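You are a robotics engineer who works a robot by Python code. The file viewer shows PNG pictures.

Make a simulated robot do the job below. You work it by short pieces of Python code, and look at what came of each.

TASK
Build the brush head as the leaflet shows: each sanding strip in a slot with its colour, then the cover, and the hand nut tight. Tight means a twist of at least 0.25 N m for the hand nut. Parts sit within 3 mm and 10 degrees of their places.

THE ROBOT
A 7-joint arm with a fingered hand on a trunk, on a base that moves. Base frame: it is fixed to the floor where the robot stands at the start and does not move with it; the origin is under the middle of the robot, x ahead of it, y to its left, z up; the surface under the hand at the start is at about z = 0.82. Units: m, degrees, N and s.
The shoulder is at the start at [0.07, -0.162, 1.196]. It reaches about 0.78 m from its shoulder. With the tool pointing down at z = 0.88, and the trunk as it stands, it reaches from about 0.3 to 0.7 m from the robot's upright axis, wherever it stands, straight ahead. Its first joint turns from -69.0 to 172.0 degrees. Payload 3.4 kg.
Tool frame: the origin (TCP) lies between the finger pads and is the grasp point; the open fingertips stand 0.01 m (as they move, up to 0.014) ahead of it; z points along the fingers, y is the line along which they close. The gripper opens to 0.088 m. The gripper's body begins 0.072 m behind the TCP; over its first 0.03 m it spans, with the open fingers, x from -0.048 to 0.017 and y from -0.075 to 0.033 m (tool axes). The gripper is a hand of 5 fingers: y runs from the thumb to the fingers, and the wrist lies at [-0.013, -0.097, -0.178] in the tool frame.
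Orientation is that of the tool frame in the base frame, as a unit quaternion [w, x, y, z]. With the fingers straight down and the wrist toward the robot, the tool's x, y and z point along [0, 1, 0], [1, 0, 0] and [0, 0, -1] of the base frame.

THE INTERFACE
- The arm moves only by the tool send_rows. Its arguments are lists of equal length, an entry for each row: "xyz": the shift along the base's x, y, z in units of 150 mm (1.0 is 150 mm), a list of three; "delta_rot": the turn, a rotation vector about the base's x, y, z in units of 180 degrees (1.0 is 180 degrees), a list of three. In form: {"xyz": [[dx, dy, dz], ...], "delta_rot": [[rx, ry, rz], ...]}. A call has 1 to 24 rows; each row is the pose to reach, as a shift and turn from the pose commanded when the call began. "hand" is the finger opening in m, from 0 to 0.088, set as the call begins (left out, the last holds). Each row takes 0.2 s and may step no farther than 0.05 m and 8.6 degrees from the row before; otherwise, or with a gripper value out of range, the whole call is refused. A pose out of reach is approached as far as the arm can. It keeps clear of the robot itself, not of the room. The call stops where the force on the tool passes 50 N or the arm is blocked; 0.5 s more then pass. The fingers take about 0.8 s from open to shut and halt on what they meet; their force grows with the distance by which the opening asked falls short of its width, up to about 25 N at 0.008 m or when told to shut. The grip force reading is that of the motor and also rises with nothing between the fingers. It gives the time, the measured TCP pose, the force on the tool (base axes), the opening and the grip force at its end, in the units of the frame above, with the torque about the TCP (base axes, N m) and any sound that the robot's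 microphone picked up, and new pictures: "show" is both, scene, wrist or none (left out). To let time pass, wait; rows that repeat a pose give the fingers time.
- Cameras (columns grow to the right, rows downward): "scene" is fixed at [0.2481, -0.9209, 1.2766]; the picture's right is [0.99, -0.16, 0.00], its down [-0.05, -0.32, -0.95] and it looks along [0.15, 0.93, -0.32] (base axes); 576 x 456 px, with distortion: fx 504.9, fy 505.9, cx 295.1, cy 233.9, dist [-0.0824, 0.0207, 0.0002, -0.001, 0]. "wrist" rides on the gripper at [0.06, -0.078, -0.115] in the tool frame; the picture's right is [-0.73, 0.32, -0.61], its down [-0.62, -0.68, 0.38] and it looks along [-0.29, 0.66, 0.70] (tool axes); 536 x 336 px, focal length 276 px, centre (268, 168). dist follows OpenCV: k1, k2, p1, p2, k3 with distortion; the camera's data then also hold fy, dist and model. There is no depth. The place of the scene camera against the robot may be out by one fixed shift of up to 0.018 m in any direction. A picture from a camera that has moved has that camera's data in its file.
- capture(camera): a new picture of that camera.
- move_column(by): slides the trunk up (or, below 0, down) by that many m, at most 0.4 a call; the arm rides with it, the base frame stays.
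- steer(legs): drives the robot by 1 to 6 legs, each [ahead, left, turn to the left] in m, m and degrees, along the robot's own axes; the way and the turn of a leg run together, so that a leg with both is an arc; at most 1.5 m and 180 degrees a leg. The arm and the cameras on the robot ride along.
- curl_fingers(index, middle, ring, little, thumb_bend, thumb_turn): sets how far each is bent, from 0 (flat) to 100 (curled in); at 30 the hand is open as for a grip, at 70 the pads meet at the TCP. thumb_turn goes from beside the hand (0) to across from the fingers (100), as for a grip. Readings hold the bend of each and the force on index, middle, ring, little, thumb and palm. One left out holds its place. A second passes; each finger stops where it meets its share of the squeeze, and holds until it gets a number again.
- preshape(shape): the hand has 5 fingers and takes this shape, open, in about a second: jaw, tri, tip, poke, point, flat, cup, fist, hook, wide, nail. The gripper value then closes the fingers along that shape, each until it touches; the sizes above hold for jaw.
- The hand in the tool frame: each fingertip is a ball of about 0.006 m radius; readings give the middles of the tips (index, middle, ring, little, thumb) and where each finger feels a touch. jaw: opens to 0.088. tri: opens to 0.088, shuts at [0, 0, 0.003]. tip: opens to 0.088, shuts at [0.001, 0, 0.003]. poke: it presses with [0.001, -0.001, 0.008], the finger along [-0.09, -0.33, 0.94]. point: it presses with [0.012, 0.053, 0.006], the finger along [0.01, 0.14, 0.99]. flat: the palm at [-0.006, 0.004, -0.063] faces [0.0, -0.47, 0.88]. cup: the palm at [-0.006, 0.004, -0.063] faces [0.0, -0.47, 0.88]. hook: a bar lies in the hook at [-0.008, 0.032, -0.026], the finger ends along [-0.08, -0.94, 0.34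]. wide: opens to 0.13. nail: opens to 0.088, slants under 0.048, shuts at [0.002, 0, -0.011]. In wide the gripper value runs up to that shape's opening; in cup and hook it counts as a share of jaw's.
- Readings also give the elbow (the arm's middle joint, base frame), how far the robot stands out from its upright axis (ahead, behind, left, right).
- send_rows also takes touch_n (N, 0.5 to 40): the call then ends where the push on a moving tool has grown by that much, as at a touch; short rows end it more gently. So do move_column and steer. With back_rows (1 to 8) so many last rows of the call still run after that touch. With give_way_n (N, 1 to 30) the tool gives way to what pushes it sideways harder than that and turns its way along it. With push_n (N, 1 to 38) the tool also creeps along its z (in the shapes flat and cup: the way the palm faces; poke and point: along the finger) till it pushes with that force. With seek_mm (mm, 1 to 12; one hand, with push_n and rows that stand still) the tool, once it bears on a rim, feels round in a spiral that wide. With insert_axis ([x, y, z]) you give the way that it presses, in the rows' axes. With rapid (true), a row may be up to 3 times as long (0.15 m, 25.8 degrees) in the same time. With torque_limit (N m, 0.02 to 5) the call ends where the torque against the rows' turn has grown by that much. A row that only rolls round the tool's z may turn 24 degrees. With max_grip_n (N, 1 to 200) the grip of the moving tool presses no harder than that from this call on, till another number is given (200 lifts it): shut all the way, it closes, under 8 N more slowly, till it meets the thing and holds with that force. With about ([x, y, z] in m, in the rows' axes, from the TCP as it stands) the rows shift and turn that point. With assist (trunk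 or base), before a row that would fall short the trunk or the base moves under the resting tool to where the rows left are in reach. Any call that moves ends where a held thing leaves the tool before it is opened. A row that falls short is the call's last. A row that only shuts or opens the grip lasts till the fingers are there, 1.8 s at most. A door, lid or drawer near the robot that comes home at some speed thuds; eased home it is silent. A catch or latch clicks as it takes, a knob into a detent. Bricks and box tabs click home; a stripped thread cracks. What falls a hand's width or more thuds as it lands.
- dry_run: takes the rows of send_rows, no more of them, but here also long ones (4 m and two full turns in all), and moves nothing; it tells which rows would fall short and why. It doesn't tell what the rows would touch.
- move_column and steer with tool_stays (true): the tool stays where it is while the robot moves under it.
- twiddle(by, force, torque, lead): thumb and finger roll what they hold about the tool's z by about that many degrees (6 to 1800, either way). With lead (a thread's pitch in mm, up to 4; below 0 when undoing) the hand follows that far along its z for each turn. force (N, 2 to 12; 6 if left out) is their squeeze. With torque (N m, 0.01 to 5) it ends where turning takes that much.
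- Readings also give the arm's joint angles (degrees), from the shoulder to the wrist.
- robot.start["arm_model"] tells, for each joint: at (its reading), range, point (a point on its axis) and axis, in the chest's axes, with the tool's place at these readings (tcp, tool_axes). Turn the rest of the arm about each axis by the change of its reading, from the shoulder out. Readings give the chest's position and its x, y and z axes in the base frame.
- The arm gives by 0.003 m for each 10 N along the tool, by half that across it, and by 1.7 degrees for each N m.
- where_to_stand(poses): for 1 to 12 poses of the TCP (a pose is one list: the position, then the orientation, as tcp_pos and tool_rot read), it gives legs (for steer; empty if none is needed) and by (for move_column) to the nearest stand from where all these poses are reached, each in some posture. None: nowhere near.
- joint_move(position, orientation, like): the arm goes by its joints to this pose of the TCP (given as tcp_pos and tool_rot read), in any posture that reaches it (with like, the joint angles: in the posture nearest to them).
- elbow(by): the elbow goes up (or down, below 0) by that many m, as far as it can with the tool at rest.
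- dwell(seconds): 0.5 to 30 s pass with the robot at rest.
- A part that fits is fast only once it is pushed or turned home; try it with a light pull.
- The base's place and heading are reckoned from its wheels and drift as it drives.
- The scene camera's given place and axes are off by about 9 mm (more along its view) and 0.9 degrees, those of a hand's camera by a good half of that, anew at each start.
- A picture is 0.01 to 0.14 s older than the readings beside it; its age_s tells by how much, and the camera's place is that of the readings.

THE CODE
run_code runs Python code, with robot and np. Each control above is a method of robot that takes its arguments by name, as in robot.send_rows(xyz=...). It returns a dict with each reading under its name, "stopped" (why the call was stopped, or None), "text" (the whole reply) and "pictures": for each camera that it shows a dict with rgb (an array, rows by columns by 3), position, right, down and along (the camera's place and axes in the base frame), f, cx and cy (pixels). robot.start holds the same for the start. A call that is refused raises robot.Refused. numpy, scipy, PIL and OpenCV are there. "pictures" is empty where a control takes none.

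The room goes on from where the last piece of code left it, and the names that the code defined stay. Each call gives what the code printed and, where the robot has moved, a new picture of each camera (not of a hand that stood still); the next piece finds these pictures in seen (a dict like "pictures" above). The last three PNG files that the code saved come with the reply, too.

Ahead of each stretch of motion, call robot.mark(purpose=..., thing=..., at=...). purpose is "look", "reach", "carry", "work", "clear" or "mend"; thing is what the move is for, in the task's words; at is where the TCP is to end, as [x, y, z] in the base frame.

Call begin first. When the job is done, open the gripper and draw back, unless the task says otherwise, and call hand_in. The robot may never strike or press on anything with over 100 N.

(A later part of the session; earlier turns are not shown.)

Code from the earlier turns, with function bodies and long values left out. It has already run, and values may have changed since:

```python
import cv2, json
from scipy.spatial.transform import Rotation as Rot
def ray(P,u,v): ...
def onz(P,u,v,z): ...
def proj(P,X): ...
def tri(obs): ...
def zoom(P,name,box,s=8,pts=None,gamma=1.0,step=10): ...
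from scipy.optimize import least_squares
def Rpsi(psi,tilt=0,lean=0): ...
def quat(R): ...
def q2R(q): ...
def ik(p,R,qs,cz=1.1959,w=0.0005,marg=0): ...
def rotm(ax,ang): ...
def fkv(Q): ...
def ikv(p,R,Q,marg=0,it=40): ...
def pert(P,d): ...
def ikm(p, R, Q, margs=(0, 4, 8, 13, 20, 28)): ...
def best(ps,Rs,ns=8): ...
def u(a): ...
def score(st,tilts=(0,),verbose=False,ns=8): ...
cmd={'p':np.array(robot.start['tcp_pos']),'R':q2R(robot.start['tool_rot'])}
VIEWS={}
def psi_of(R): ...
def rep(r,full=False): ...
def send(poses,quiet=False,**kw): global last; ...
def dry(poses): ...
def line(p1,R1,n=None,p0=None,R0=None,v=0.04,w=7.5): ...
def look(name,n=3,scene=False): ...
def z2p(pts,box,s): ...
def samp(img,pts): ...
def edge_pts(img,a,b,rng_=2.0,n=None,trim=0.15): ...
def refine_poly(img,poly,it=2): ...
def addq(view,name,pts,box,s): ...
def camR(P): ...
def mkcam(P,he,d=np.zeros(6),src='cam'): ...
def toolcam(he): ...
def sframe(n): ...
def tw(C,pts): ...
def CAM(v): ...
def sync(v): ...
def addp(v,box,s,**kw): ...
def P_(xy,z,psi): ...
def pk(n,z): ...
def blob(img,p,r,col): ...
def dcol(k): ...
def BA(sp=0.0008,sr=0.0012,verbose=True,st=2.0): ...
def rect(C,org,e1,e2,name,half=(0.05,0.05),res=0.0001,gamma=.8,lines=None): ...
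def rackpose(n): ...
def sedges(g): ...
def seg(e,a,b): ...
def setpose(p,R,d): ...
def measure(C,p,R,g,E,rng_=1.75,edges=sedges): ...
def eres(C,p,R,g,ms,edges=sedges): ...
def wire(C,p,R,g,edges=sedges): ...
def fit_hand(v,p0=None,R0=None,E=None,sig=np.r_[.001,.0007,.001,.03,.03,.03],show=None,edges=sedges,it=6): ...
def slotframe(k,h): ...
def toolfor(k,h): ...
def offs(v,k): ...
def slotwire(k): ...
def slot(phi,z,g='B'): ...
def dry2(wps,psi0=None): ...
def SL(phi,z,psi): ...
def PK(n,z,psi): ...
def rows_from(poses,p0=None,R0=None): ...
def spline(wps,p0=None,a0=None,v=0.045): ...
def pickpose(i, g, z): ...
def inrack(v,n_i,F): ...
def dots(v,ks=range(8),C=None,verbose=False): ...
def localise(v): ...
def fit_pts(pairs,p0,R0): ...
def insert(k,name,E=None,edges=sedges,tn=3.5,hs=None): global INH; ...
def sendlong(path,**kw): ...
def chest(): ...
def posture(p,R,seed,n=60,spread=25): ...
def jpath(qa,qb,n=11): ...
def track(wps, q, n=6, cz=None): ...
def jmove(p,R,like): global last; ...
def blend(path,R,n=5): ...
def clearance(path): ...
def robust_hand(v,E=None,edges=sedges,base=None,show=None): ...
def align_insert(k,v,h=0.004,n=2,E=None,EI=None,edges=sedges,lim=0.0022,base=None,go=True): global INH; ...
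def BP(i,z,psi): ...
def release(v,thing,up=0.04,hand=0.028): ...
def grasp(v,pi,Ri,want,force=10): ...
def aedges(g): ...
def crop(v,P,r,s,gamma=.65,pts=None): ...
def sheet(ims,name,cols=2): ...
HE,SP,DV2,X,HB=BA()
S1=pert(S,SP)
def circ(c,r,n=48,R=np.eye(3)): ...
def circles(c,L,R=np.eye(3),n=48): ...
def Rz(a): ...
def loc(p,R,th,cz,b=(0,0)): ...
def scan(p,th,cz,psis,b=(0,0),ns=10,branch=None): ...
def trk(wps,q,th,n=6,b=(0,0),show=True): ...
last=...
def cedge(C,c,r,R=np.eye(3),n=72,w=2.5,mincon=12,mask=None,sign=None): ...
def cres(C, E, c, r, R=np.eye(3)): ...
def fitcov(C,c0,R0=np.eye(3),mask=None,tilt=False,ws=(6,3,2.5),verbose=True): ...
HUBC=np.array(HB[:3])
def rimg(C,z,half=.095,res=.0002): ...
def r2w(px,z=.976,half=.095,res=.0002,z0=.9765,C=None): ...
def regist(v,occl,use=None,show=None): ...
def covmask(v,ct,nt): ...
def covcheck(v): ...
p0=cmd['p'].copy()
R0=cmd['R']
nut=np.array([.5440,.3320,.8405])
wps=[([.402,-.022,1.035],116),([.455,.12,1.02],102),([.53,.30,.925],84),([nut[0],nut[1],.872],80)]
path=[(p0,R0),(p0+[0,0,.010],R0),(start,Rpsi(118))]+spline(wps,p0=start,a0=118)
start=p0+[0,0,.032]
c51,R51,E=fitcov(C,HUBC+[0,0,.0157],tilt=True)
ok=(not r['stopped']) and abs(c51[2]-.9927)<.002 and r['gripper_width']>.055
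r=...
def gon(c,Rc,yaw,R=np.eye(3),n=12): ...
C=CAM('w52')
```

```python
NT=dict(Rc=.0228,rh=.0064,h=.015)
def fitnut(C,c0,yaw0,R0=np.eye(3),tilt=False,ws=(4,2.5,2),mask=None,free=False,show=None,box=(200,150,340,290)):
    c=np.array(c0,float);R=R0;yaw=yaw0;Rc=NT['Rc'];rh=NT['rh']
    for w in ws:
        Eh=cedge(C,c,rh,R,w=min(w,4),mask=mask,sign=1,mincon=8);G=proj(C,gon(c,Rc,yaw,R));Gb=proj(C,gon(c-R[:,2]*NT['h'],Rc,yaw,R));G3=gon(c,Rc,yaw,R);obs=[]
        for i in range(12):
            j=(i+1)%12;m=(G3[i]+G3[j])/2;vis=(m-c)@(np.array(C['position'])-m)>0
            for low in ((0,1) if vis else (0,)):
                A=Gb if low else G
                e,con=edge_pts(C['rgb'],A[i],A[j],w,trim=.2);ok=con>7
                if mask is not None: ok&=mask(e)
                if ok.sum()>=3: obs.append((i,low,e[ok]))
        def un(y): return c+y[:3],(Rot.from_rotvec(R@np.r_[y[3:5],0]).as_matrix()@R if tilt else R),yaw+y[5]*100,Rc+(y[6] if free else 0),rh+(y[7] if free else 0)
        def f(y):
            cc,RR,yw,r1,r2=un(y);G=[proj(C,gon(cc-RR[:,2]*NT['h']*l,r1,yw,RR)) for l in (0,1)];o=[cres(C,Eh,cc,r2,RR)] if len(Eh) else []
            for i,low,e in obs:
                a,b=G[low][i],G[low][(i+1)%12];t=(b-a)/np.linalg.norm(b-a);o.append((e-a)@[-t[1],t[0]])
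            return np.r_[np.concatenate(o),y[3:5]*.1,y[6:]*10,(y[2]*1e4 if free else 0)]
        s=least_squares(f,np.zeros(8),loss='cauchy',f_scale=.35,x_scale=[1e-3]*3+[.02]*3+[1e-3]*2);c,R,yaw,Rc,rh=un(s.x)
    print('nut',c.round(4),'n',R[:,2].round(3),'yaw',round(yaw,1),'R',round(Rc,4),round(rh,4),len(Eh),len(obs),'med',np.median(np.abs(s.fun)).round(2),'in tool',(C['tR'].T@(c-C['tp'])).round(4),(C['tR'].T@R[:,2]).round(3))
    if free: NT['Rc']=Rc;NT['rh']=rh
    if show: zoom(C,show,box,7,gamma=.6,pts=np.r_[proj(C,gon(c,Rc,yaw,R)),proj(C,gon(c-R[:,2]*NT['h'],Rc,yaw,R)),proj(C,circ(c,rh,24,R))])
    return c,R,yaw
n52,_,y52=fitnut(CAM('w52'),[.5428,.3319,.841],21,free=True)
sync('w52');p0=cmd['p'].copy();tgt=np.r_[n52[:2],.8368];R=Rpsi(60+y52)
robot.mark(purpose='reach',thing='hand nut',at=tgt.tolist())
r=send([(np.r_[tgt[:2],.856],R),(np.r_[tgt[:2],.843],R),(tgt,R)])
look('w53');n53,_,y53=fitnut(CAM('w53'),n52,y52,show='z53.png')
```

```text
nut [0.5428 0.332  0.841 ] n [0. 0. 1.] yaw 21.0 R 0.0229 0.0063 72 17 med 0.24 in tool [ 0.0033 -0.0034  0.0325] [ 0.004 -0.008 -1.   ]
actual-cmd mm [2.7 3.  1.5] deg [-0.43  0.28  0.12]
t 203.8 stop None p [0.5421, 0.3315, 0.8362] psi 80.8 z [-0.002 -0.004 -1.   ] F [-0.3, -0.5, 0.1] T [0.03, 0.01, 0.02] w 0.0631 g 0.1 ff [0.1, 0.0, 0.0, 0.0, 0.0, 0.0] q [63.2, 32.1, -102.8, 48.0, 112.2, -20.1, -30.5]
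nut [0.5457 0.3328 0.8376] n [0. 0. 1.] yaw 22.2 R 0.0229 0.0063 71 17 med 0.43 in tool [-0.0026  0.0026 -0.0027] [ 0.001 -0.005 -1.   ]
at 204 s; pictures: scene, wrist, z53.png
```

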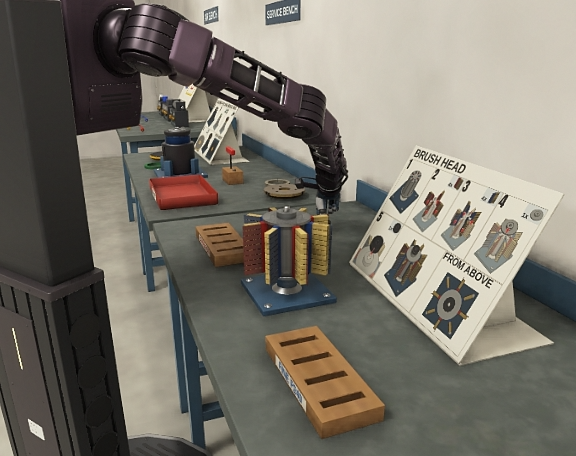

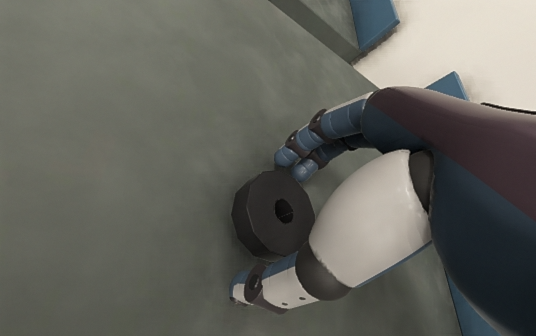

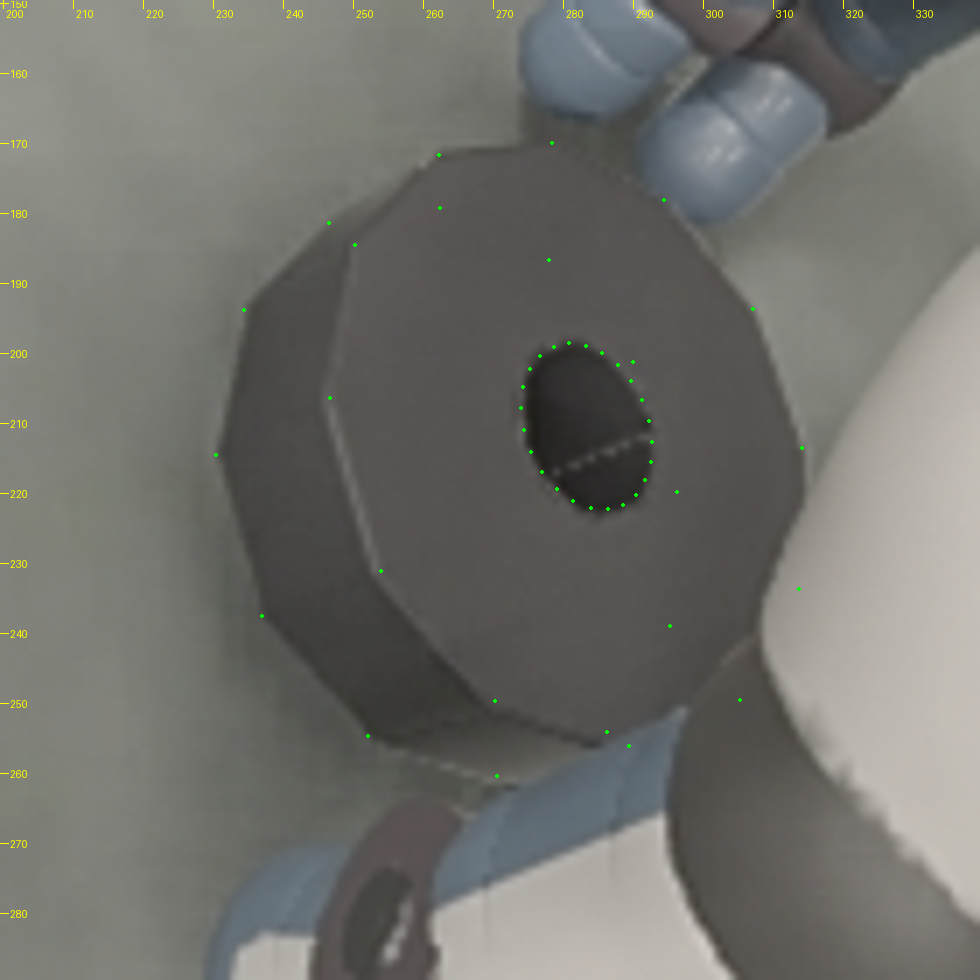

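```python
def polymask(poly):
    poly=np.array(poly,np.float32)
    return lambda e:np.array([cv2.pointPolygonTest(poly,(float(a),float(b)),False)<0 for a,b in e])
mk=polymask([(226,300),(232,272),(258,259),(294,247),(304,235),(311,216),(340,170),(360,300)])
C=CAM('w53')
for z0 in (.841,.839):
    n53,_,y53=fitnut(C,[.543,.332,z0],21,mask=mk,ws=(2.5,2,1.5,1.5),show='z53.png')
n52b,_,y52=fitnut(CAM('w52'),[.5428,.3319,.841],21,ws=(2,1.5,1.5),show='z52.png',box=(160,160,300,300))
```

```text
nut [0.5458 0.3329 0.8376] n [0. 0. 1.] yaw 23.5 R 0.0229 0.0063 71 13 med 0.27 in tool [-0.0027  0.0027 -0.0027] [ 0.001 -0.005 -1.   ]
nut [0.5457 0.3328 0.8377] n [0. 0. 1.] yaw 23.1 R 0.0229 0.0063 71 13 med 0.3 in tool [-0.0026  0.0026 -0.0028] [ 0.001 -0.005 -1.   ]
nut [0.543  0.3323 0.8405] n [0. 0. 1.] yaw 21.0 R 0.0229 0.0063 69 17 med 0.26 in tool [ 0.0031 -0.003   0.033 ] [ 0.004 -0.008 -1.   ]
at 204 s; pictures: z53.png, z52.png
```

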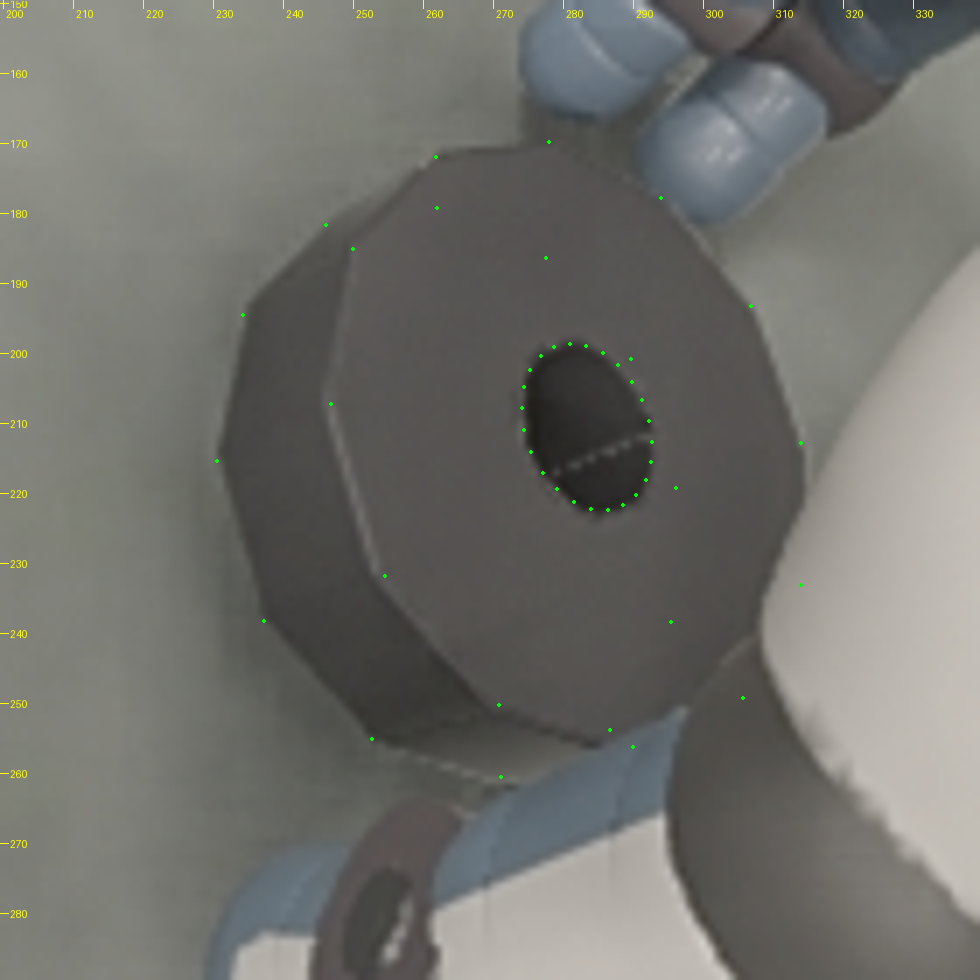

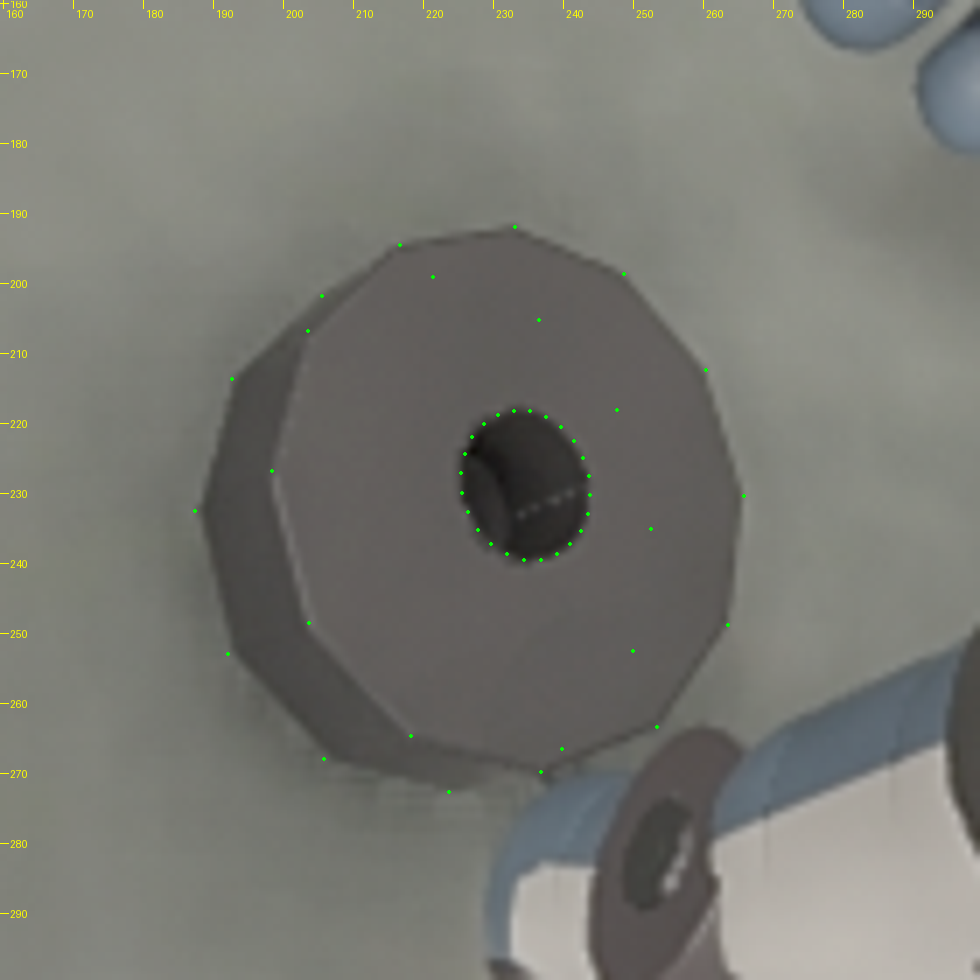

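```python
def fitnut(C,c0,yaw0,R0=np.eye(3),tilt=False,ws=(3,2,1.5),mask=None,show=None,box=(215,150,335,280),low_=True):
    c=np.array(c0,float);R=R0;yaw=yaw0;Rc=NT['Rc'];rh=NT['rh'];h=NT['h']
    for w in ws:
        Eh=cedge(C,c,rh,R,w=max(2,min(w,4)),mask=mask,sign=1,mincon=8,n=36);G3=gon(c,Rc,yaw,R);G=proj(C,G3);Gb=proj(C,gon(c-R[:,2]*h,Rc,yaw,R));obs=[]
        for i in range(12):
            j=(i+1)%12;m=(G3[i]+G3[j])/2;vis=(m-c)@(np.array(C['position'])-m)>0.0002
            for low in ((0,1) if vis and low_ else (0,)):
                A=Gb if low else G
                e,con=edge_pts(C['rgb'],A[i],A[j],w,trim=.2);ok=con>12
                if mask is not None: ok&=mask(e)
                if ok.sum()>=3: obs.append((i,low,e[ok]))
        def un(y): return c+y[:3],(Rot.from_rotvec(R@np.r_[y[3:5],0]).as_matrix()@R if tilt else R),yaw+y[5]*100,h+y[6],rh+y[7]
        def res(y):
            cc,RR,yw,hh,r2=un(y);G=[proj(C,gon(cc-RR[:,2]*hh*l,Rc,yw,RR)) for l in (0,1)];o=[cres(C,Eh,cc,r2,RR)] if len(Eh) else [np.zeros(1)]
            for i,low,e in obs:
                a,b=G[low][i],G[low][(i+1)%12];t=(b-a)/np.linalg.norm(b-a);o.append((e-a)@[-t[1],t[0]])
            return o
        s=least_squares(lambda y:np.r_[np.concatenate(res(y)),y[3:5]*.1,y[6:]*10],np.zeros(8),loss='soft_l1',f_scale=.35,x_scale=[1e-3]*3+[.02]*3+[1e-3]*2);rr=res(s.x);c,R,yaw,h,rh=un(s.x)
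    print('nut',c.round(4),'n',R[:,2].round(3),'yaw',round(yaw,1),'h,rh',round(h,4),round(rh,4),len(Eh),'in tool',(C['tR'].T@(c-C['tp'])).round(4),(C['tR'].T@R[:,2]).round(3),[(o[0],o[1],round(float(x.mean()),1)) for o,x in zip(obs,rr[1:])])
    if show: zoom(C,show,box,8,gamma=.6,pts=np.r_[proj(C,gon(c,Rc,yaw,R)),proj(C,circ(c,rh,24,R)),np.vstack([o[2] for o in obs])])
    return c,R,yaw
NT=dict(Rc=.0228,rh=.0064,h=.014)
n52,_,y52=fitnut(CAM('w52'),[.5428,.3319,.841],21)
n53,_,y53=fitnut(CAM('w53'),[.5438,.331,.8405],21,mask=mk,show='z53.png')
_=fitnut(CAM('w53'),[.5438,.331,.8405],21,mask=mk,tilt=True)
```

```text
nut [0.5421 0.3314 0.8423] n [0. 0. 1.] yaw 21.4 h,rh 0.0131 0.0062 36 in tool [ 0.0039 -0.0041  0.0312] [ 0.004 -0.008 -1.   ] [(0, 0, -0.1), (1, 0, -0.0), (2, 0, 0.1), (3, 0, 0.1), (4, 0, 0.8), (4, 1, -0.1), (5, 0, -0.4), (5, 1, 0.0), (6, 0, 0.1), (6, 1, 0.1), (7, 0, 0.0), (7, 1, -0.0), (8, 0, 0.0), (8, 1, -0.1), (9, 0, 0.2), (10, 0, 0.1), (11, 0, -0.0)]
nut [0.5438 0.3308 0.8402] n [0. 0. 1.] yaw 22.1 h,rh 0.0132 0.0062 36 in tool [-0.001   0.0003 -0.0053] [ 0.001 -0.005 -1.   ] [(0, 0, -0.0), (1, 0, -0.3), (3, 0, 0.1), (4, 0, 0.5), (4, 1, -0.2), (5, 0, -0.4), (5, 1, 0.0), (6, 0, 0.3), (6, 1, 0.1), (7, 0, 0.0), (7, 1, -0.0), (8, 1, -0.6)]
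nut [0.5437 0.3308 0.8402] n [-0.002  0.002  1.   ] yaw 22.0 h,rh 0.0131 0.0062 35 in tool [-0.001   0.0003 -0.0053] [ 0.003 -0.003 -1.   ] [(0, 0, -0.1), (1, 0, -0.3), (3, 0, 0.1), (4, 0, 0.5), (4, 1, -0.2), (5, 0, -0.4), (5, 1, 0.0), (6, 0, 0.3), (6, 1, 0.1), (7, 0, 0.1), (7, 1, -0.0), (8, 1, -0.6)]
at 204 s; pictures: z53.png
```

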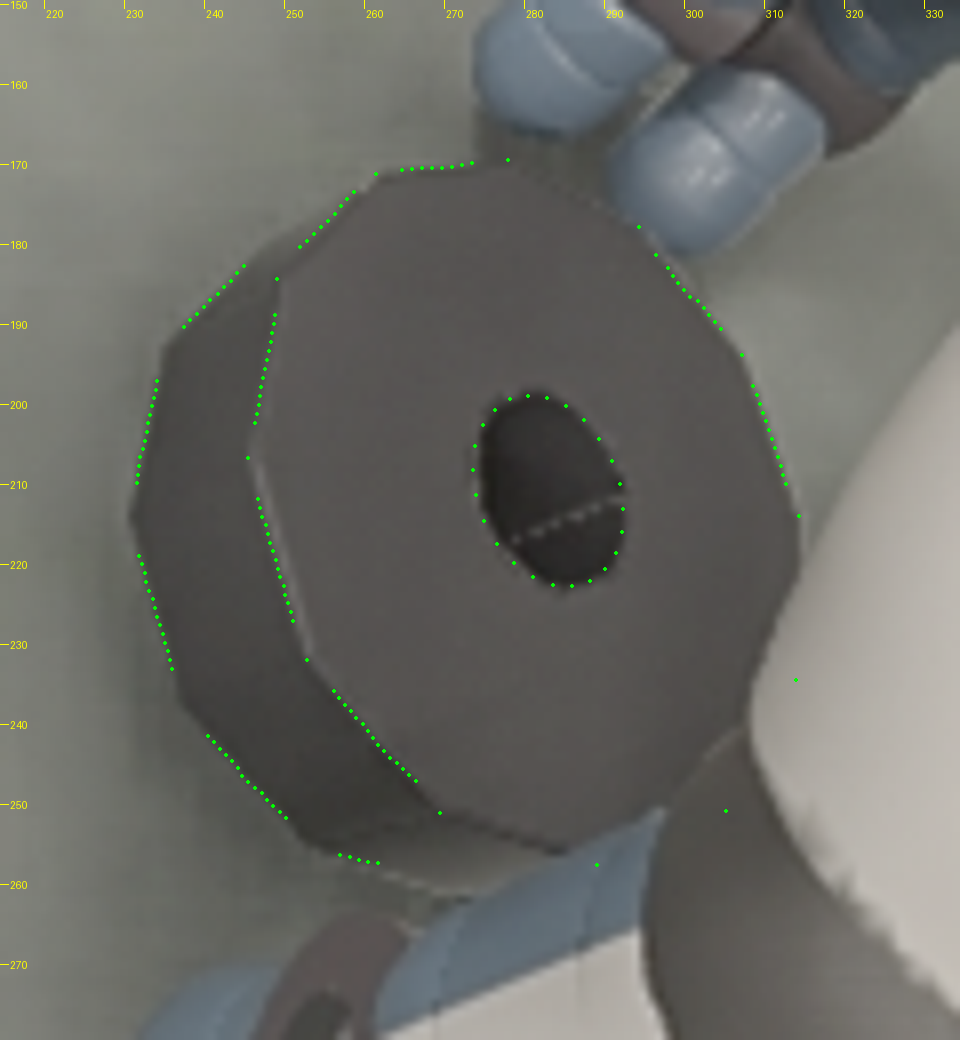

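```python
NT['h']=.0132;NT['rh']=.0062
sync('w53');p0=cmd['p'].copy()
robot.mark(purpose='reach',thing='hand nut',at=p0.tolist())
r=send([(cmd['p'],cmd['R'])],hand=0.0,max_grip_n=10)
print(r['fingertips'],r['touch'])
if 0.03<r['gripper_width']<0.046 and r['grip_force']>5:
    robot.mark(purpose='carry',thing='hand nut',at=[HB[0],HB[1],1.01])
    r=send([(p0+[0,0,dz],R) for dz in (.005,.015,.03)])
    print(r['fingertips'],r['touch'])
look('w54');C=CAM('w54');zoom(C,'z54.png',(215,150,335,290),7,gamma=.6)
```

```text
actual-cmd mm [-0.1 -1.4 -1.9] deg [-0.28  0.12 -0.06]
t 205.6 stop None p [0.5428, 0.3296, 0.8356] psi 80.8 z [-0.002 -0.004 -1.   ] F [0.1, 0.1, -0.5] T [0.04, -0.01, 0.0] w 0.0374 g 10.2 ff [4.9, 5.1, 0.0, 0.1, 9.9, 0.0] q [63.1, 32.1, -102.8, 48.0, 112.2, -20.0, -30.6]
[[0.0065, 0.0244, 0.0026], [-0.0072, 0.0259, 0.0033], [-0.0211, -0.0055, -0.0497], [-0.0295, -0.0071, -0.0547], [0.0006, -0.0257, 0.002]] [[0.0074, 0.0201, 0.0032], [-0.0069, 0.0208, 0.0032], None, None, [0.0013, -0.0223, 0.0018]]
t 206.6 stop None p [0.542, 0.3304, 0.8644] psi 80.9 z [ 0.006  0.002 -1.   ] F [-0.3, -0.8, -0.6] T [0.0, 0.0, 0.01] w 0.0371 g 9.3 ff [4.9, 5.3, 0.0, 0.1, 10.1, 0.0] q [69.7, 35.7, -110.1, 57.3, 105.7, -17.7, -18.2]
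[[0.0071, 0.0233, 0.0033], [-0.0072, 0.0259, 0.0033], [-0.0208, -0.0053, -0.0544], [-0.031, -0.0049, -0.0588], [0.0006, -0.0257, 0.002]] [[0.0065, 0.0201, 0.0027], [-0.0065, 0.0205, 0.0032], None, None, [-0.0001, -0.0217, 0.0021]]
at 207 s; pictures: scene, wrist, z54.png
```

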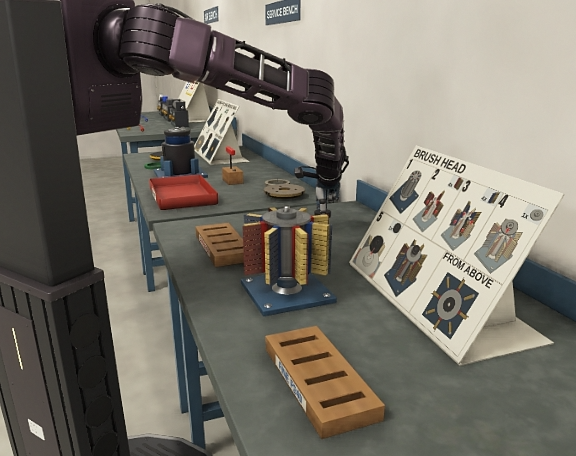

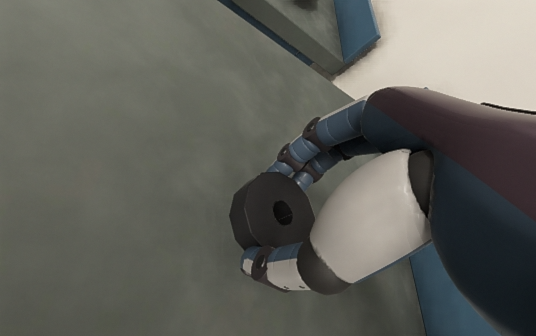

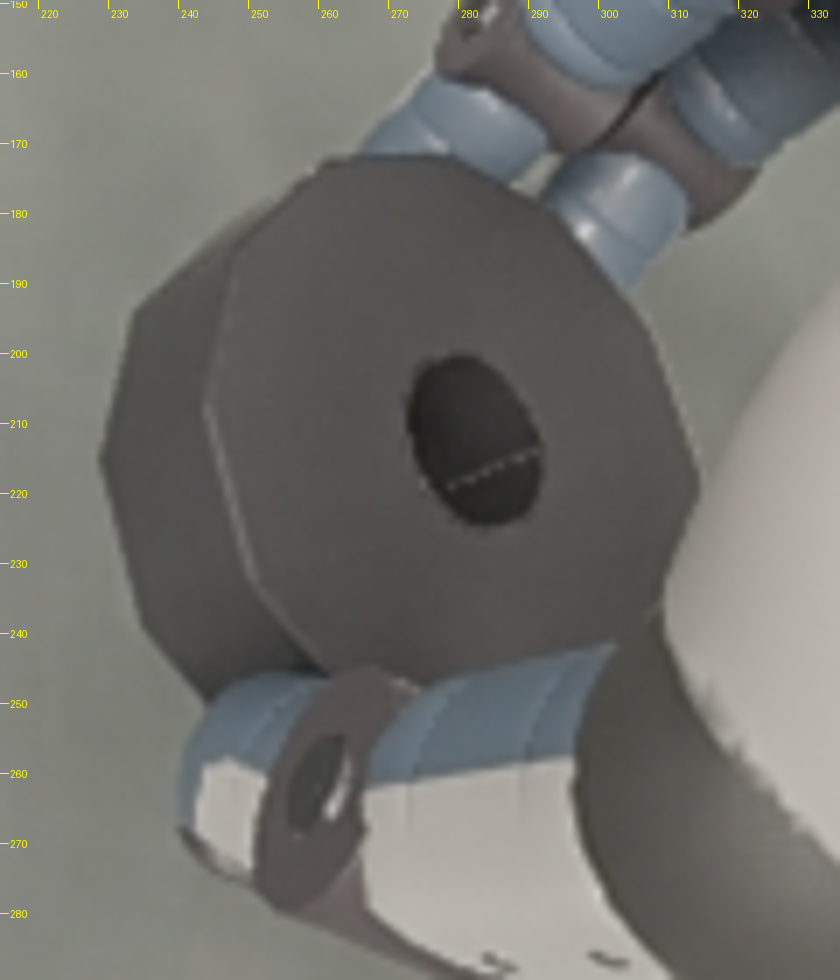

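```python
mk2=polymask([(236,275),(240,247),(262,241),(301,238),(307,228),(311,216),(340,170),(360,300)])
nt_=np.array([-.0005,-.0005,-.005])
def nutin(v,show=None):
    C=CAM(v);Rb=C['tR']@np.diag([1,-1,-1.]) # x = tool x, z up
    c,Rn,yw=fitnut(C,C['tp']+C['tR']@nt_,0,Rb,tilt=True,mask=mk2,show=show)
    return C['tR'].T@(c-C['tp']),C['tR'].T@Rn[:,2],yw
nt_,nn_,yw=nutin('w54','z54.png')
wps=[([.53,.30,.925],89),([.47,.15,1.02],120),([.415,.01,1.04],148),([HB[0],HB[1],1.03],160)]
path=spline(wps);print(len(path));dry(path)
dry2(wps+[([HB[0],HB[1],1.012],160)]+[([HB[0],HB[1],1.012],a) for a in (140,120,100,85,70,60)])
trk([(cmd['p'],81,1.295,50)]+[(p,a,1.295,50) for p,a in wps]+[([HB[0],HB[1],1.012],a,1.295,50) for a in (160,140,120,100,85,70)],last['joint angles'],50)
```

```text
nut [0.5415 0.3288 0.8716] n [-0.018  0.003  1.   ] yaw -0.6 h,rh 0.0132 0.0062 36 in tool [-0.     -0.002  -0.0066] [ 0.012  0.004 -1.   ] [(0, 0, -0.3), (0, 1, -0.1), (1, 0, 0.6), (1, 1, 0.1), (2, 0, 0.4), (2, 1, 0.1), (7, 0, -0.2), (8, 0, -0.1), (9, 0, 0.1), (10, 0, 0.1), (11, 0, 0.3), (11, 1, -0.4)]
12
every row is in reach
fingertips at the last pose, as now bent (base frame): [[0.366, -0.045, 1.027], [0.37, -0.03, 1.027], [0.402, -0.029, 1.085], [0.406, -0.019, 1.089], [0.415, -0.055, 1.028]]
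would fall short: row 11 (row 11: joint 4 at its end (1 is at the shoulder); short by 0.001 m and 5.0 degrees; the last pose is in reach with the trunk moved by 0.05 m; with assist the robot looks for a place from which the rows are in reach)
[0.53  0.3   0.925] 89 1.295 margin 10.0 [  78.   47. -110.   74.  104.  -24.  -22.] elbow [ 0.47 -0.01  1.24] wrist [0.54 0.2  1.1 ]
[0.47 0.15 1.02] 120 1.295 margin 10.0 [  84.   77. -103.  105.  116.  -48.  -57.] elbow [ 0.46 -0.17  1.28] wrist [0.53 0.07 1.2 ]
[0.415 0.01  1.04 ] 148 1.295 margin 10.0 [  85.   97. -102.  118.  121.  -70.  -89.] elbow [ 0.4  -0.26  1.29] wrist [ 0.5  -0.03  1.22]
[ 0.392 -0.046  1.03 ] 160 1.295 margin 10.0 [  61.  104.  -86.  122.  122.  -71. -106.] elbow [ 0.38 -0.28  1.32] wrist [ 0.49 -0.07  1.21]
[ 0.392 -0.046  1.012] 160 1.295 margin 10.0 [  60.  102.  -89.  120.  121.  -68. -107.] elbow [ 0.38 -0.27  1.31] wrist [ 0.49 -0.07  1.19]
[ 0.392 -0.046  1.012] 140 1.295 margin 10.0 [ 59. 108. -92. 123. 125. -56. -98.] elbow [ 0.36 -0.29  1.33] wrist [ 0.47 -0.1   1.19]
[ 0.392 -0.046  1.012] 120 1.295 margin 10.0 [ 58. 114. -95. 127. 126. -42. -87.] elbow [ 0.34 -0.3   1.34] wrist [ 0.45 -0.12  1.19]
[ 0.392 -0.046  1.012] 100 1.295 margin 10.0 [ 54. 118. -97. 132. 123. -25. -72.] elbow [ 0.32 -0.31  1.36] wrist [ 0.42 -0.14  1.19]
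[ 0.392 -0.046  1.012] 85 1.295 margin 6.0 [ 41. 120. -93. 137. 116.  -8. -55.] elbow [ 0.33 -0.3   1.39] wrist [ 0.4  -0.14  1.19]
[ 0.392 -0.046  1.012] 70 1.295 margin 0.0 [ 16. 121. -83. 142. 126.  16. -52.] elbow [ 0.36 -0.26  1.43] wrist [ 0.37 -0.14  1.19]
at 207 s; pictures: scene, wrist, z54.png
```

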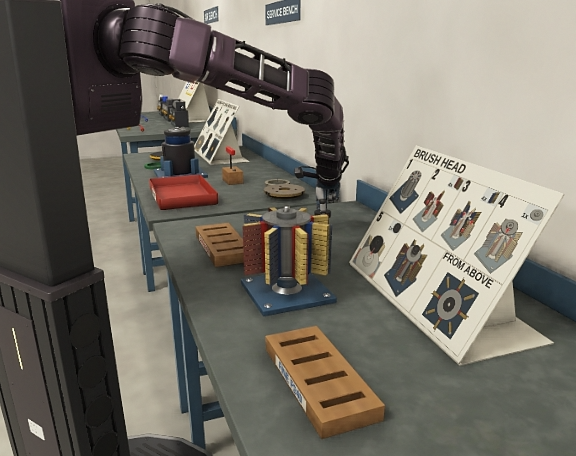

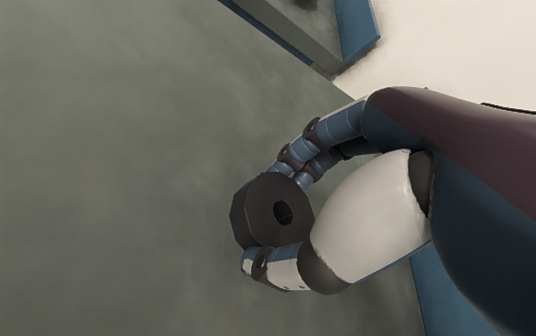

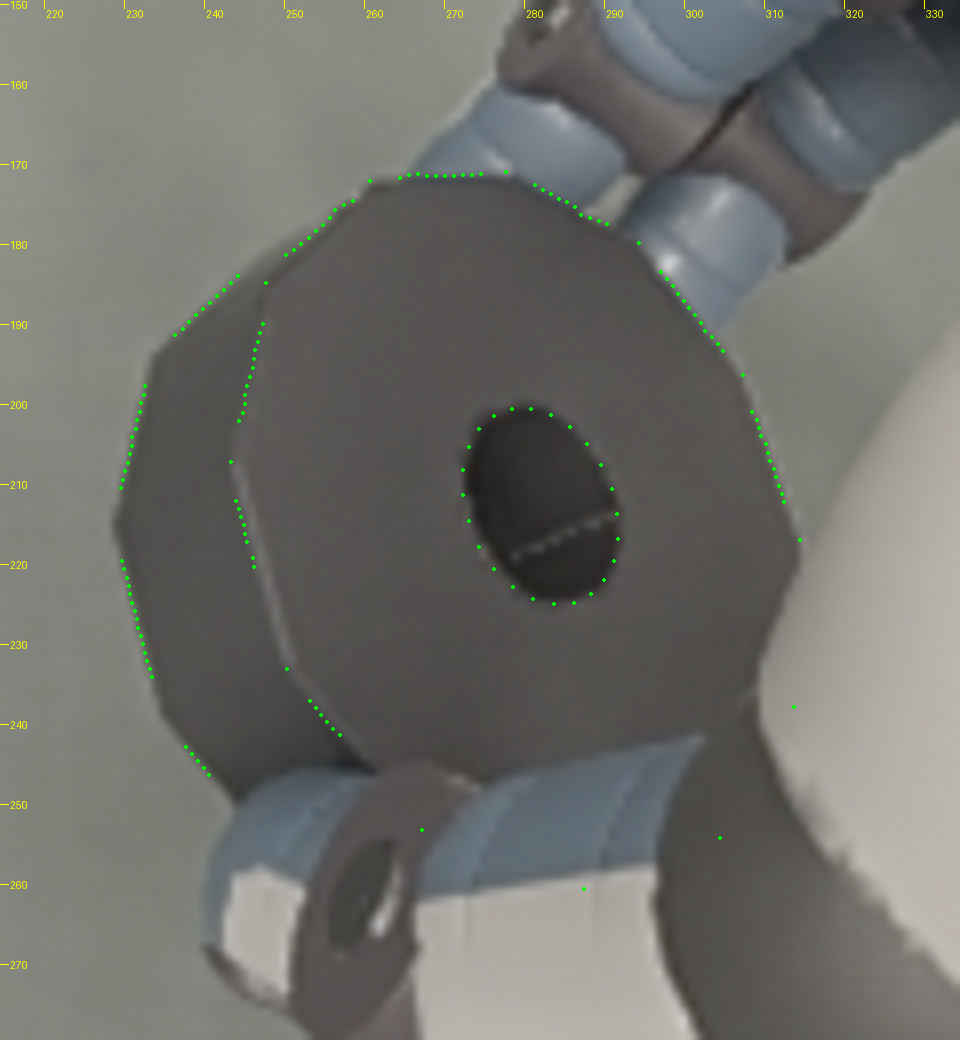

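```python
for cz in (1.36,1.41):
    print(cz);dz=cz-1.295
    trk([(cmd['p']+[0,0,dz],81,cz,50)]+[(p,a,cz,50) for p,a in [([.49,.2,1.02],115),([.415,.01,1.04],165),([HB[0],HB[1],1.03],180)]]+[([HB[0],HB[1],1.012],a,cz,50) for a in (180,200,180,150,120,90,70,55)],last['joint angles'],50)
```

```text
1.36
[0.49 0.2  1.02] 115 1.36 margin 10.0 [ 73.  65. -99.  91. 115. -40. -58.] elbow [ 0.47 -0.11  1.31] wrist [0.54 0.12 1.2 ]
[0.415 0.01  1.04 ] 165 1.36 margin 10.0 [  69.   87.  -98.  110.  118.  -68. -106.] elbow [ 0.43 -0.22  1.34] wrist [ 0.51 -0.    1.22]
[ 0.392 -0.046  1.03 ] 180 1.36 margin 10.0 [  35.   93.  -71.  116.  114.  -71. -120.] elbow [ 0.42 -0.24  1.36] wrist [ 0.49 -0.03  1.21]
[ 0.392 -0.046  1.012] 180 1.36 margin 10.0 [  34.   91.  -72.  113.  112.  -69. -121.] elbow [ 0.42 -0.23  1.35] wrist [ 0.49 -0.03  1.19]
[ 0.392 -0.046  1.012] 200 1.36 margin 6.0 [ 100.   84. -139.  115.  107.  -75. -129.] elbow [ 0.44 -0.21  1.35] wrist [ 0.48 -0.    1.19]
[ 0.392 -0.046  1.012] 180 1.36 margin 6.0 [  99.   91. -137.  113.  112.  -70. -120.] elbow [ 0.42 -0.24  1.34] wrist [ 0.49 -0.03  1.19]
[ 0.392 -0.046  1.012] 150 1.36 margin 10.0 [ 100.  102. -136.  115.  114.  -61. -104.] elbow [ 0.38 -0.28  1.33] wrist [ 0.48 -0.08  1.19]
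[ 0.392 -0.046  1.012] 120 1.36 margin 10.0 [  98.  113. -134.  120.  110.  -47.  -82.] elbow [ 0.33 -0.31  1.33] wrist [ 0.45 -0.12  1.19]
[ 0.392 -0.046  1.012] 90 1.36 margin 10.0 [  91.  119. -133.  128.   92.  -27.  -47.] elbow [ 0.3  -0.33  1.34] wrist [ 0.4  -0.14  1.19]
[ 0.392 -0.046  1.012] 70 1.36 margin 10.0 [  93.  124. -137.  134.   54.  -24.    1.] elbow [ 0.27 -0.34  1.33] wrist [ 0.37 -0.14  1.19]
[ 0.392 -0.046  1.012] 55 1.36 margin 3.0 [  99.  129. -142.  138.   32.  -32.   28.] elbow [ 0.25 -0.35  1.31] wrist [ 0.35 -0.13  1.19]
1.41
[0.49 0.2  1.02] 115 1.41 margin 10.0 [ 64.  61. -95.  84. 117. -36. -64.] elbow [ 0.47 -0.1   1.33] wrist [0.54 0.12 1.2 ]
[0.415 0.01  1.04 ] 165 1.41 margin 10.0 [  58.   83.  -95.  104.  118.  -62. -111.] elbow [ 0.44 -0.2   1.37] wrist [ 0.51 -0.    1.22]
[ 0.392 -0.046  1.03 ] 180 1.41 margin 10.0 [  55.   87.  -98.  109.  112.  -65. -123.] elbow [ 0.43 -0.22  1.38] wrist [ 0.49 -0.03  1.21]
[ 0.392 -0.046  1.012] 180 1.41 margin 10.0 [  53.   85.  -99.  106.  112.  -63. -125.] elbow [ 0.43 -0.21  1.37] wrist [ 0.49 -0.03  1.19]
[ 0.392 -0.046  1.012] 200 1.41 margin 10.0 [  61.   80. -106.  108.  103.  -71. -132.] elbow [ 0.44 -0.19  1.36] wrist [ 0.48 -0.    1.19]
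[ 0.392 -0.046  1.012] 180 1.41 margin 10.0 [  59.   84. -105.  106.  112.  -62. -125.] elbow [ 0.43 -0.21  1.37] wrist [ 0.49 -0.03  1.19]
[ 0.392 -0.046  1.012] 150 1.41 margin 10.0 [  56.   91. -107.  108.  125.  -45. -115.] elbow [ 0.41 -0.24  1.39] wrist [ 0.48 -0.08  1.19]
[ 0.392 -0.046  1.012] 120 1.41 margin 10.0 [  54.   97. -112.  113.  138.  -25. -108.] elbow [ 0.4  -0.26  1.41] wrist [ 0.45 -0.12  1.19]
[ 0.392 -0.046  1.012] 90 1.41 margin 10.0 [  66.  102. -129.  120.  154.   -2. -106.] elbow [ 0.37 -0.28  1.41] wrist [ 0.4  -0.14  1.19]
[ 0.392 -0.046  1.012] 70 1.41 margin 10.0 [  70.  103. -137.  126.  146.   16.  -85.] elbow [ 0.37 -0.29  1.41] wrist [ 0.37 -0.14  1.19]
[ 0.392 -0.046  1.012] 55 1.41 margin 10.0 [  66.  100. -137.  130.  147.   32.  -74.] elbow [ 0.38 -0.28  1.41] wrist [ 0.35 -0.13  1.19]
at 207 s; pictures: none, as the robot has not moved
```

```python
robot.mark(purpose='carry',thing='hand nut',at=[HB[0],HB[1],1.01])
r=robot.move_column(by=0.11);last=r;rep(r);cmd['p']=np.array(r['tcp_pos']);cmd['R']=q2R(r['tool_rot'])
wps=[([.495,.21,1.02],114),([.425,.04,1.04],162),([HB[0],HB[1],1.029],190)]
path=spline(wps);print(len(path))
xyz,rot=rows_from(path);t=robot.dry_run(xyz=xyz,delta_rot=rot)['text'];print(t.split('\n')[0])
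if t.startswith('every row') and not r['stopped']:
    r=send(path)
    look('w55',scene=True);nt_=np.array([-.0005,-.0015,-.006]);nutin('w55','z55n.png')
    C=CAM('w55');zoom(C,'z55.png',(120,120,350,336),4,gamma=.8,pts=proj(C,circles(c51,[(.019,0),(.046,-.011)])))
    zoom(VIEWS['w55s'],'z55s.png',(240,160,340,260),10)
```

```text
t 208.5 stop None p [0.5412, 0.3309, 0.9745] psi 80.9 z [ 0.006  0.002 -1.   ] F [-0.4, -0.1, -2.1] T [-0.04, 0.01, 0.0] w 0.0371 g 10.0 ff [5.0, 5.3, 0.1, 0.0, 10.1, 0.1] q [71.0, 35.9, -112.1, 58.3, 106.3, -17.1, -17.3]
15
every row is in reach
t 212.4 stop None p [0.3907, -0.0471, 1.027] psi -170.0 z [-0.001 -0.004 -1.   ] F [-0.6, -0.1, -0.7] T [0.02, 0.0, -0.02] w 0.0373 g 10.2 ff [5.0, 4.9, 0.0, 0.0, 9.7, 0.1] q [55.8, 85.0, -97.2, 110.8, 107.1, -70.4, -125.3]
nut [ 0.3929 -0.0471  1.033 ] n [-0.025 -0.018  1.   ] yaw -1.1 h,rh 0.0134 0.0064 36 in tool [-0.     -0.0018 -0.0065] [ 0.016  0.029 -0.999] [(0, 0, -0.3), (0, 1, 0.1), (1, 0, 0.0), (1, 1, -0.1), (2, 0, 0.1), (2, 1, 0.1), (7, 0, 0.0), (8, 0, 0.2), (9, 0, -0.1), (10, 0, -0.1), (11, 0, 0.5), (11, 1, -0.2)]
at 212 s; pictures: scene, wrist, z55n.png, z55.png, z55s.png
```

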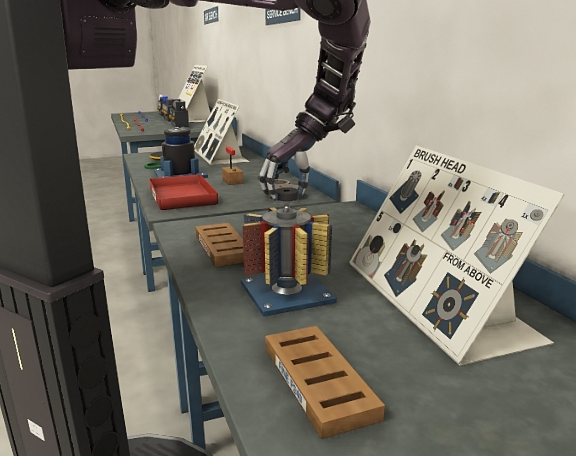

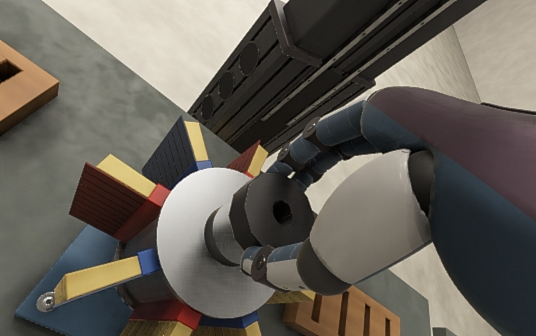

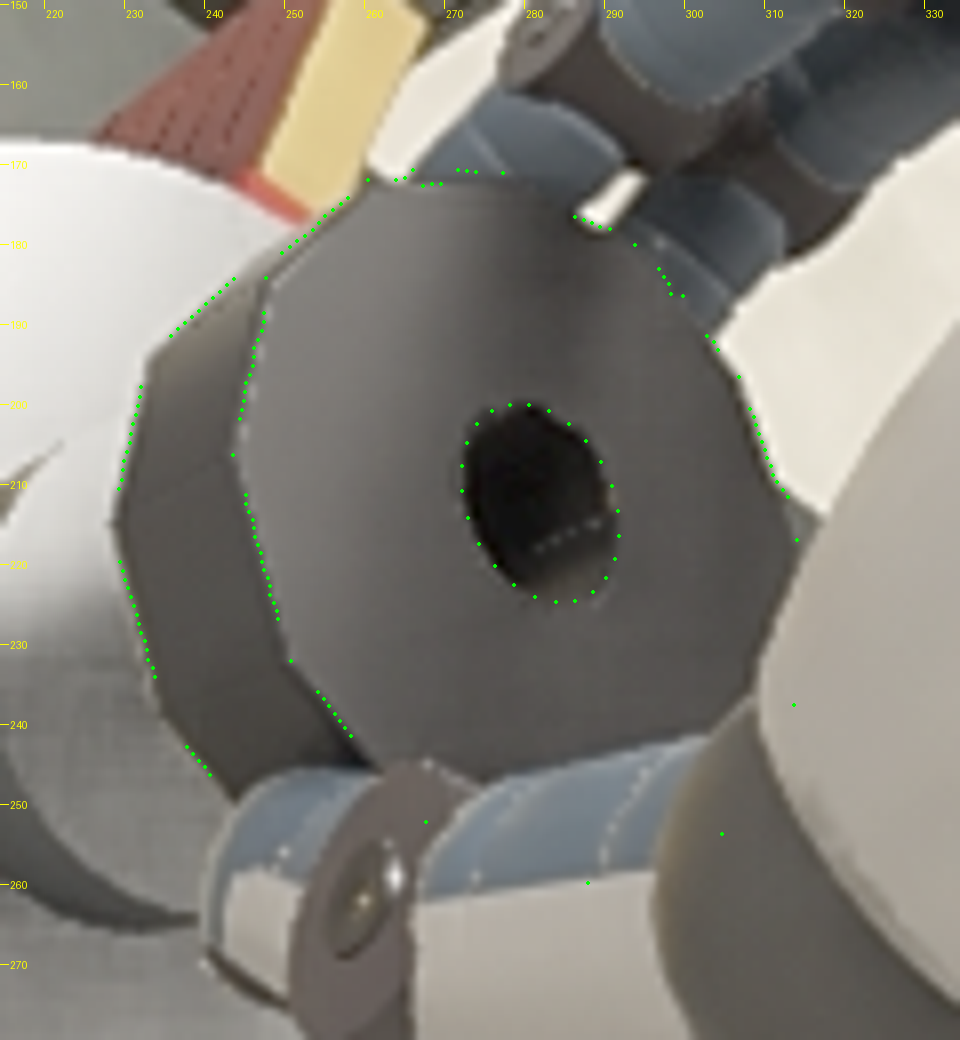

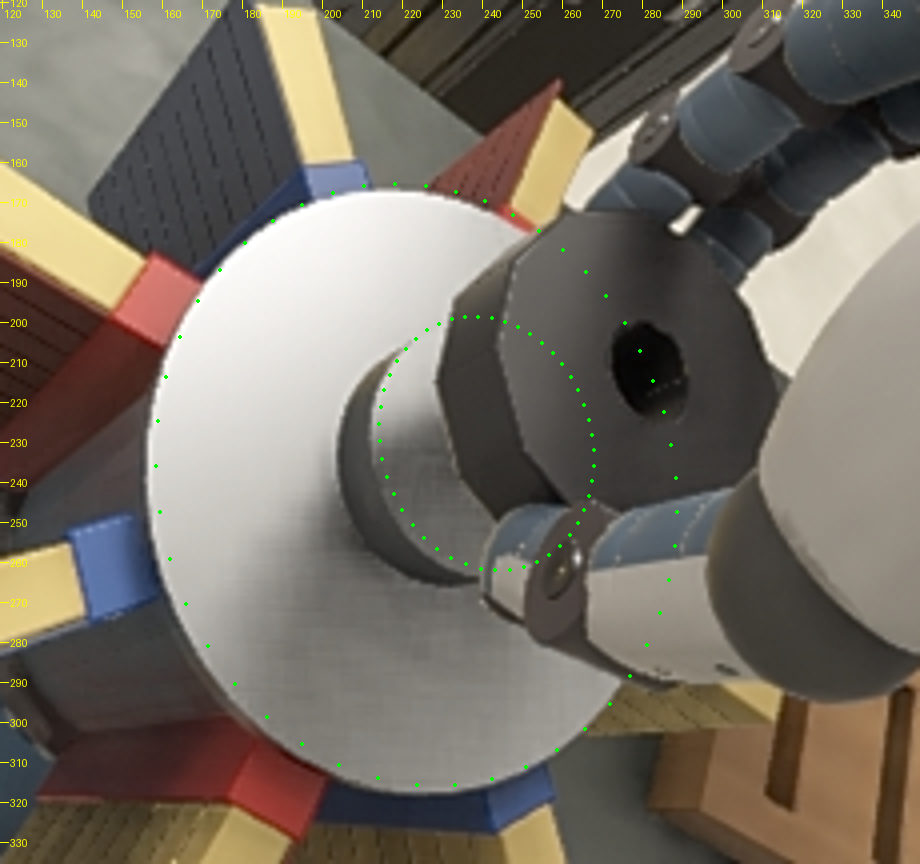

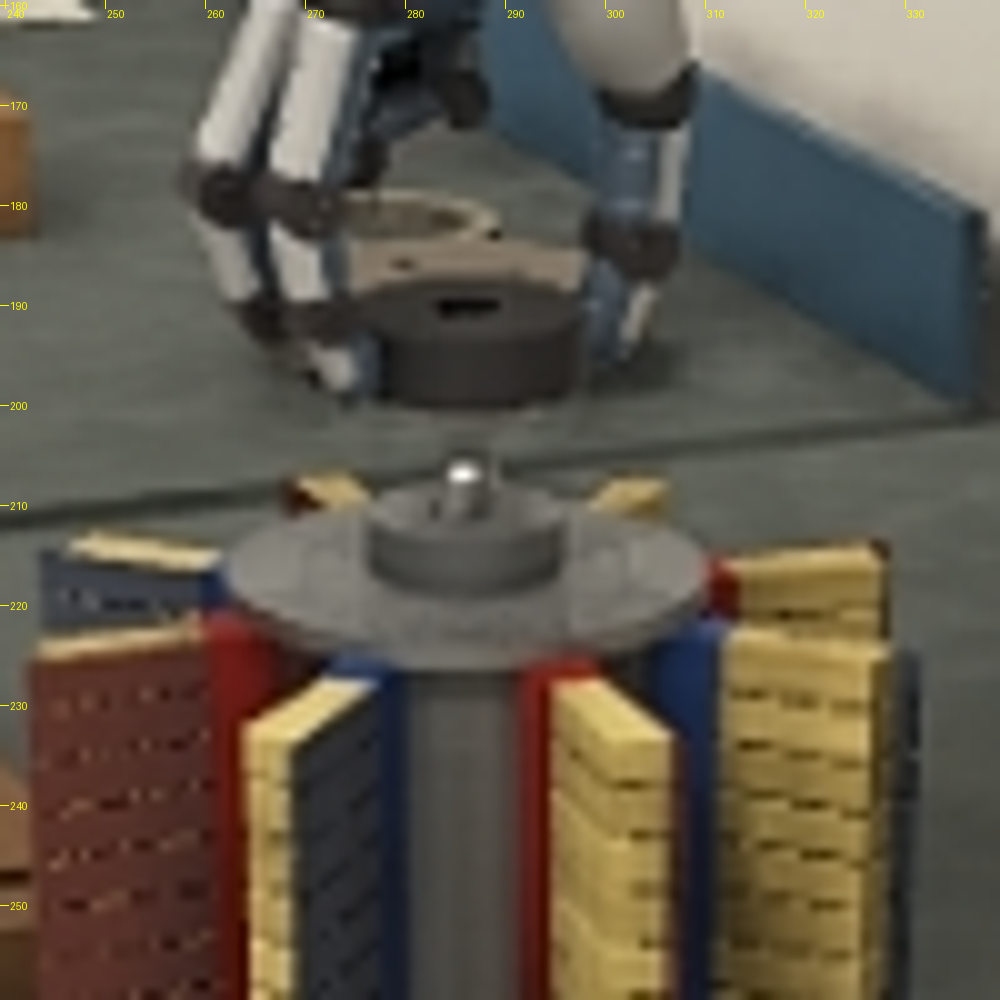

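```python
mk3=polymask([(225,215),(231,190),(246,178),(258,150),(330,120),(360,310),(280,298),(250,284),(236,272),(236,248)])
NTOOL=np.array([-.0003,-.0015,-.006]);NN=np.array([.008,.008,-1.])
def nutcheck(v,show=None):
    C=CAM(v);c,Rc,E=fitcov(C,c51,mask=mk3,ws=(5,3,2.5))
    top=C['tp']+C['tR']@NTOOL;bot=C['tp']+C['tR']@(NTOOL-NN*.02)
    print('nut bottom - cover top centre mm',((bot-c)*1000).round(2))
    if show: zoom(C,show,(140,140,330,336),5,pts=np.vstack([e for e in E if len(e)]))
    return bot-c
o=nutcheck('w55','z55.png')
def colx(img,y0,y1,x0,x1): 
    p=img[y0:y1,x0:x1].astype(float).mean((0,2));return p
S=VIEWS['w55s']['rgb']
print('hole',colx(S,189,191,279,294).round(),'boss',colx(S,214,217,271,301).round(),sep='\n')
print(proj(S1,np.array([c51,c51+[0,0,.039]])))
```

```text
cover [ 0.3923 -0.0459  0.9926] normal [0. 0. 1.] [0, 26, 79] med 0.12
nut bottom - cover top centre mm [ 0.46 -0.75 19.81]
hole
[51. 52. 53. 54. 48. 30. 31. 31. 32. 34. 40. 60. 55. 55. 54.]
boss
[121. 124. 122. 117. 122.  94.  61.  64.  69.  72.  74.  78.  81.  83.  84.  84.  83.  82.  78.  74.  68.  65.  62.  60.  54.  84. 111. 107. 113. 121.]
[[286.038  210.179 ]
 [286.0193 190.2272]]
at 212 s; pictures: z55.png
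```

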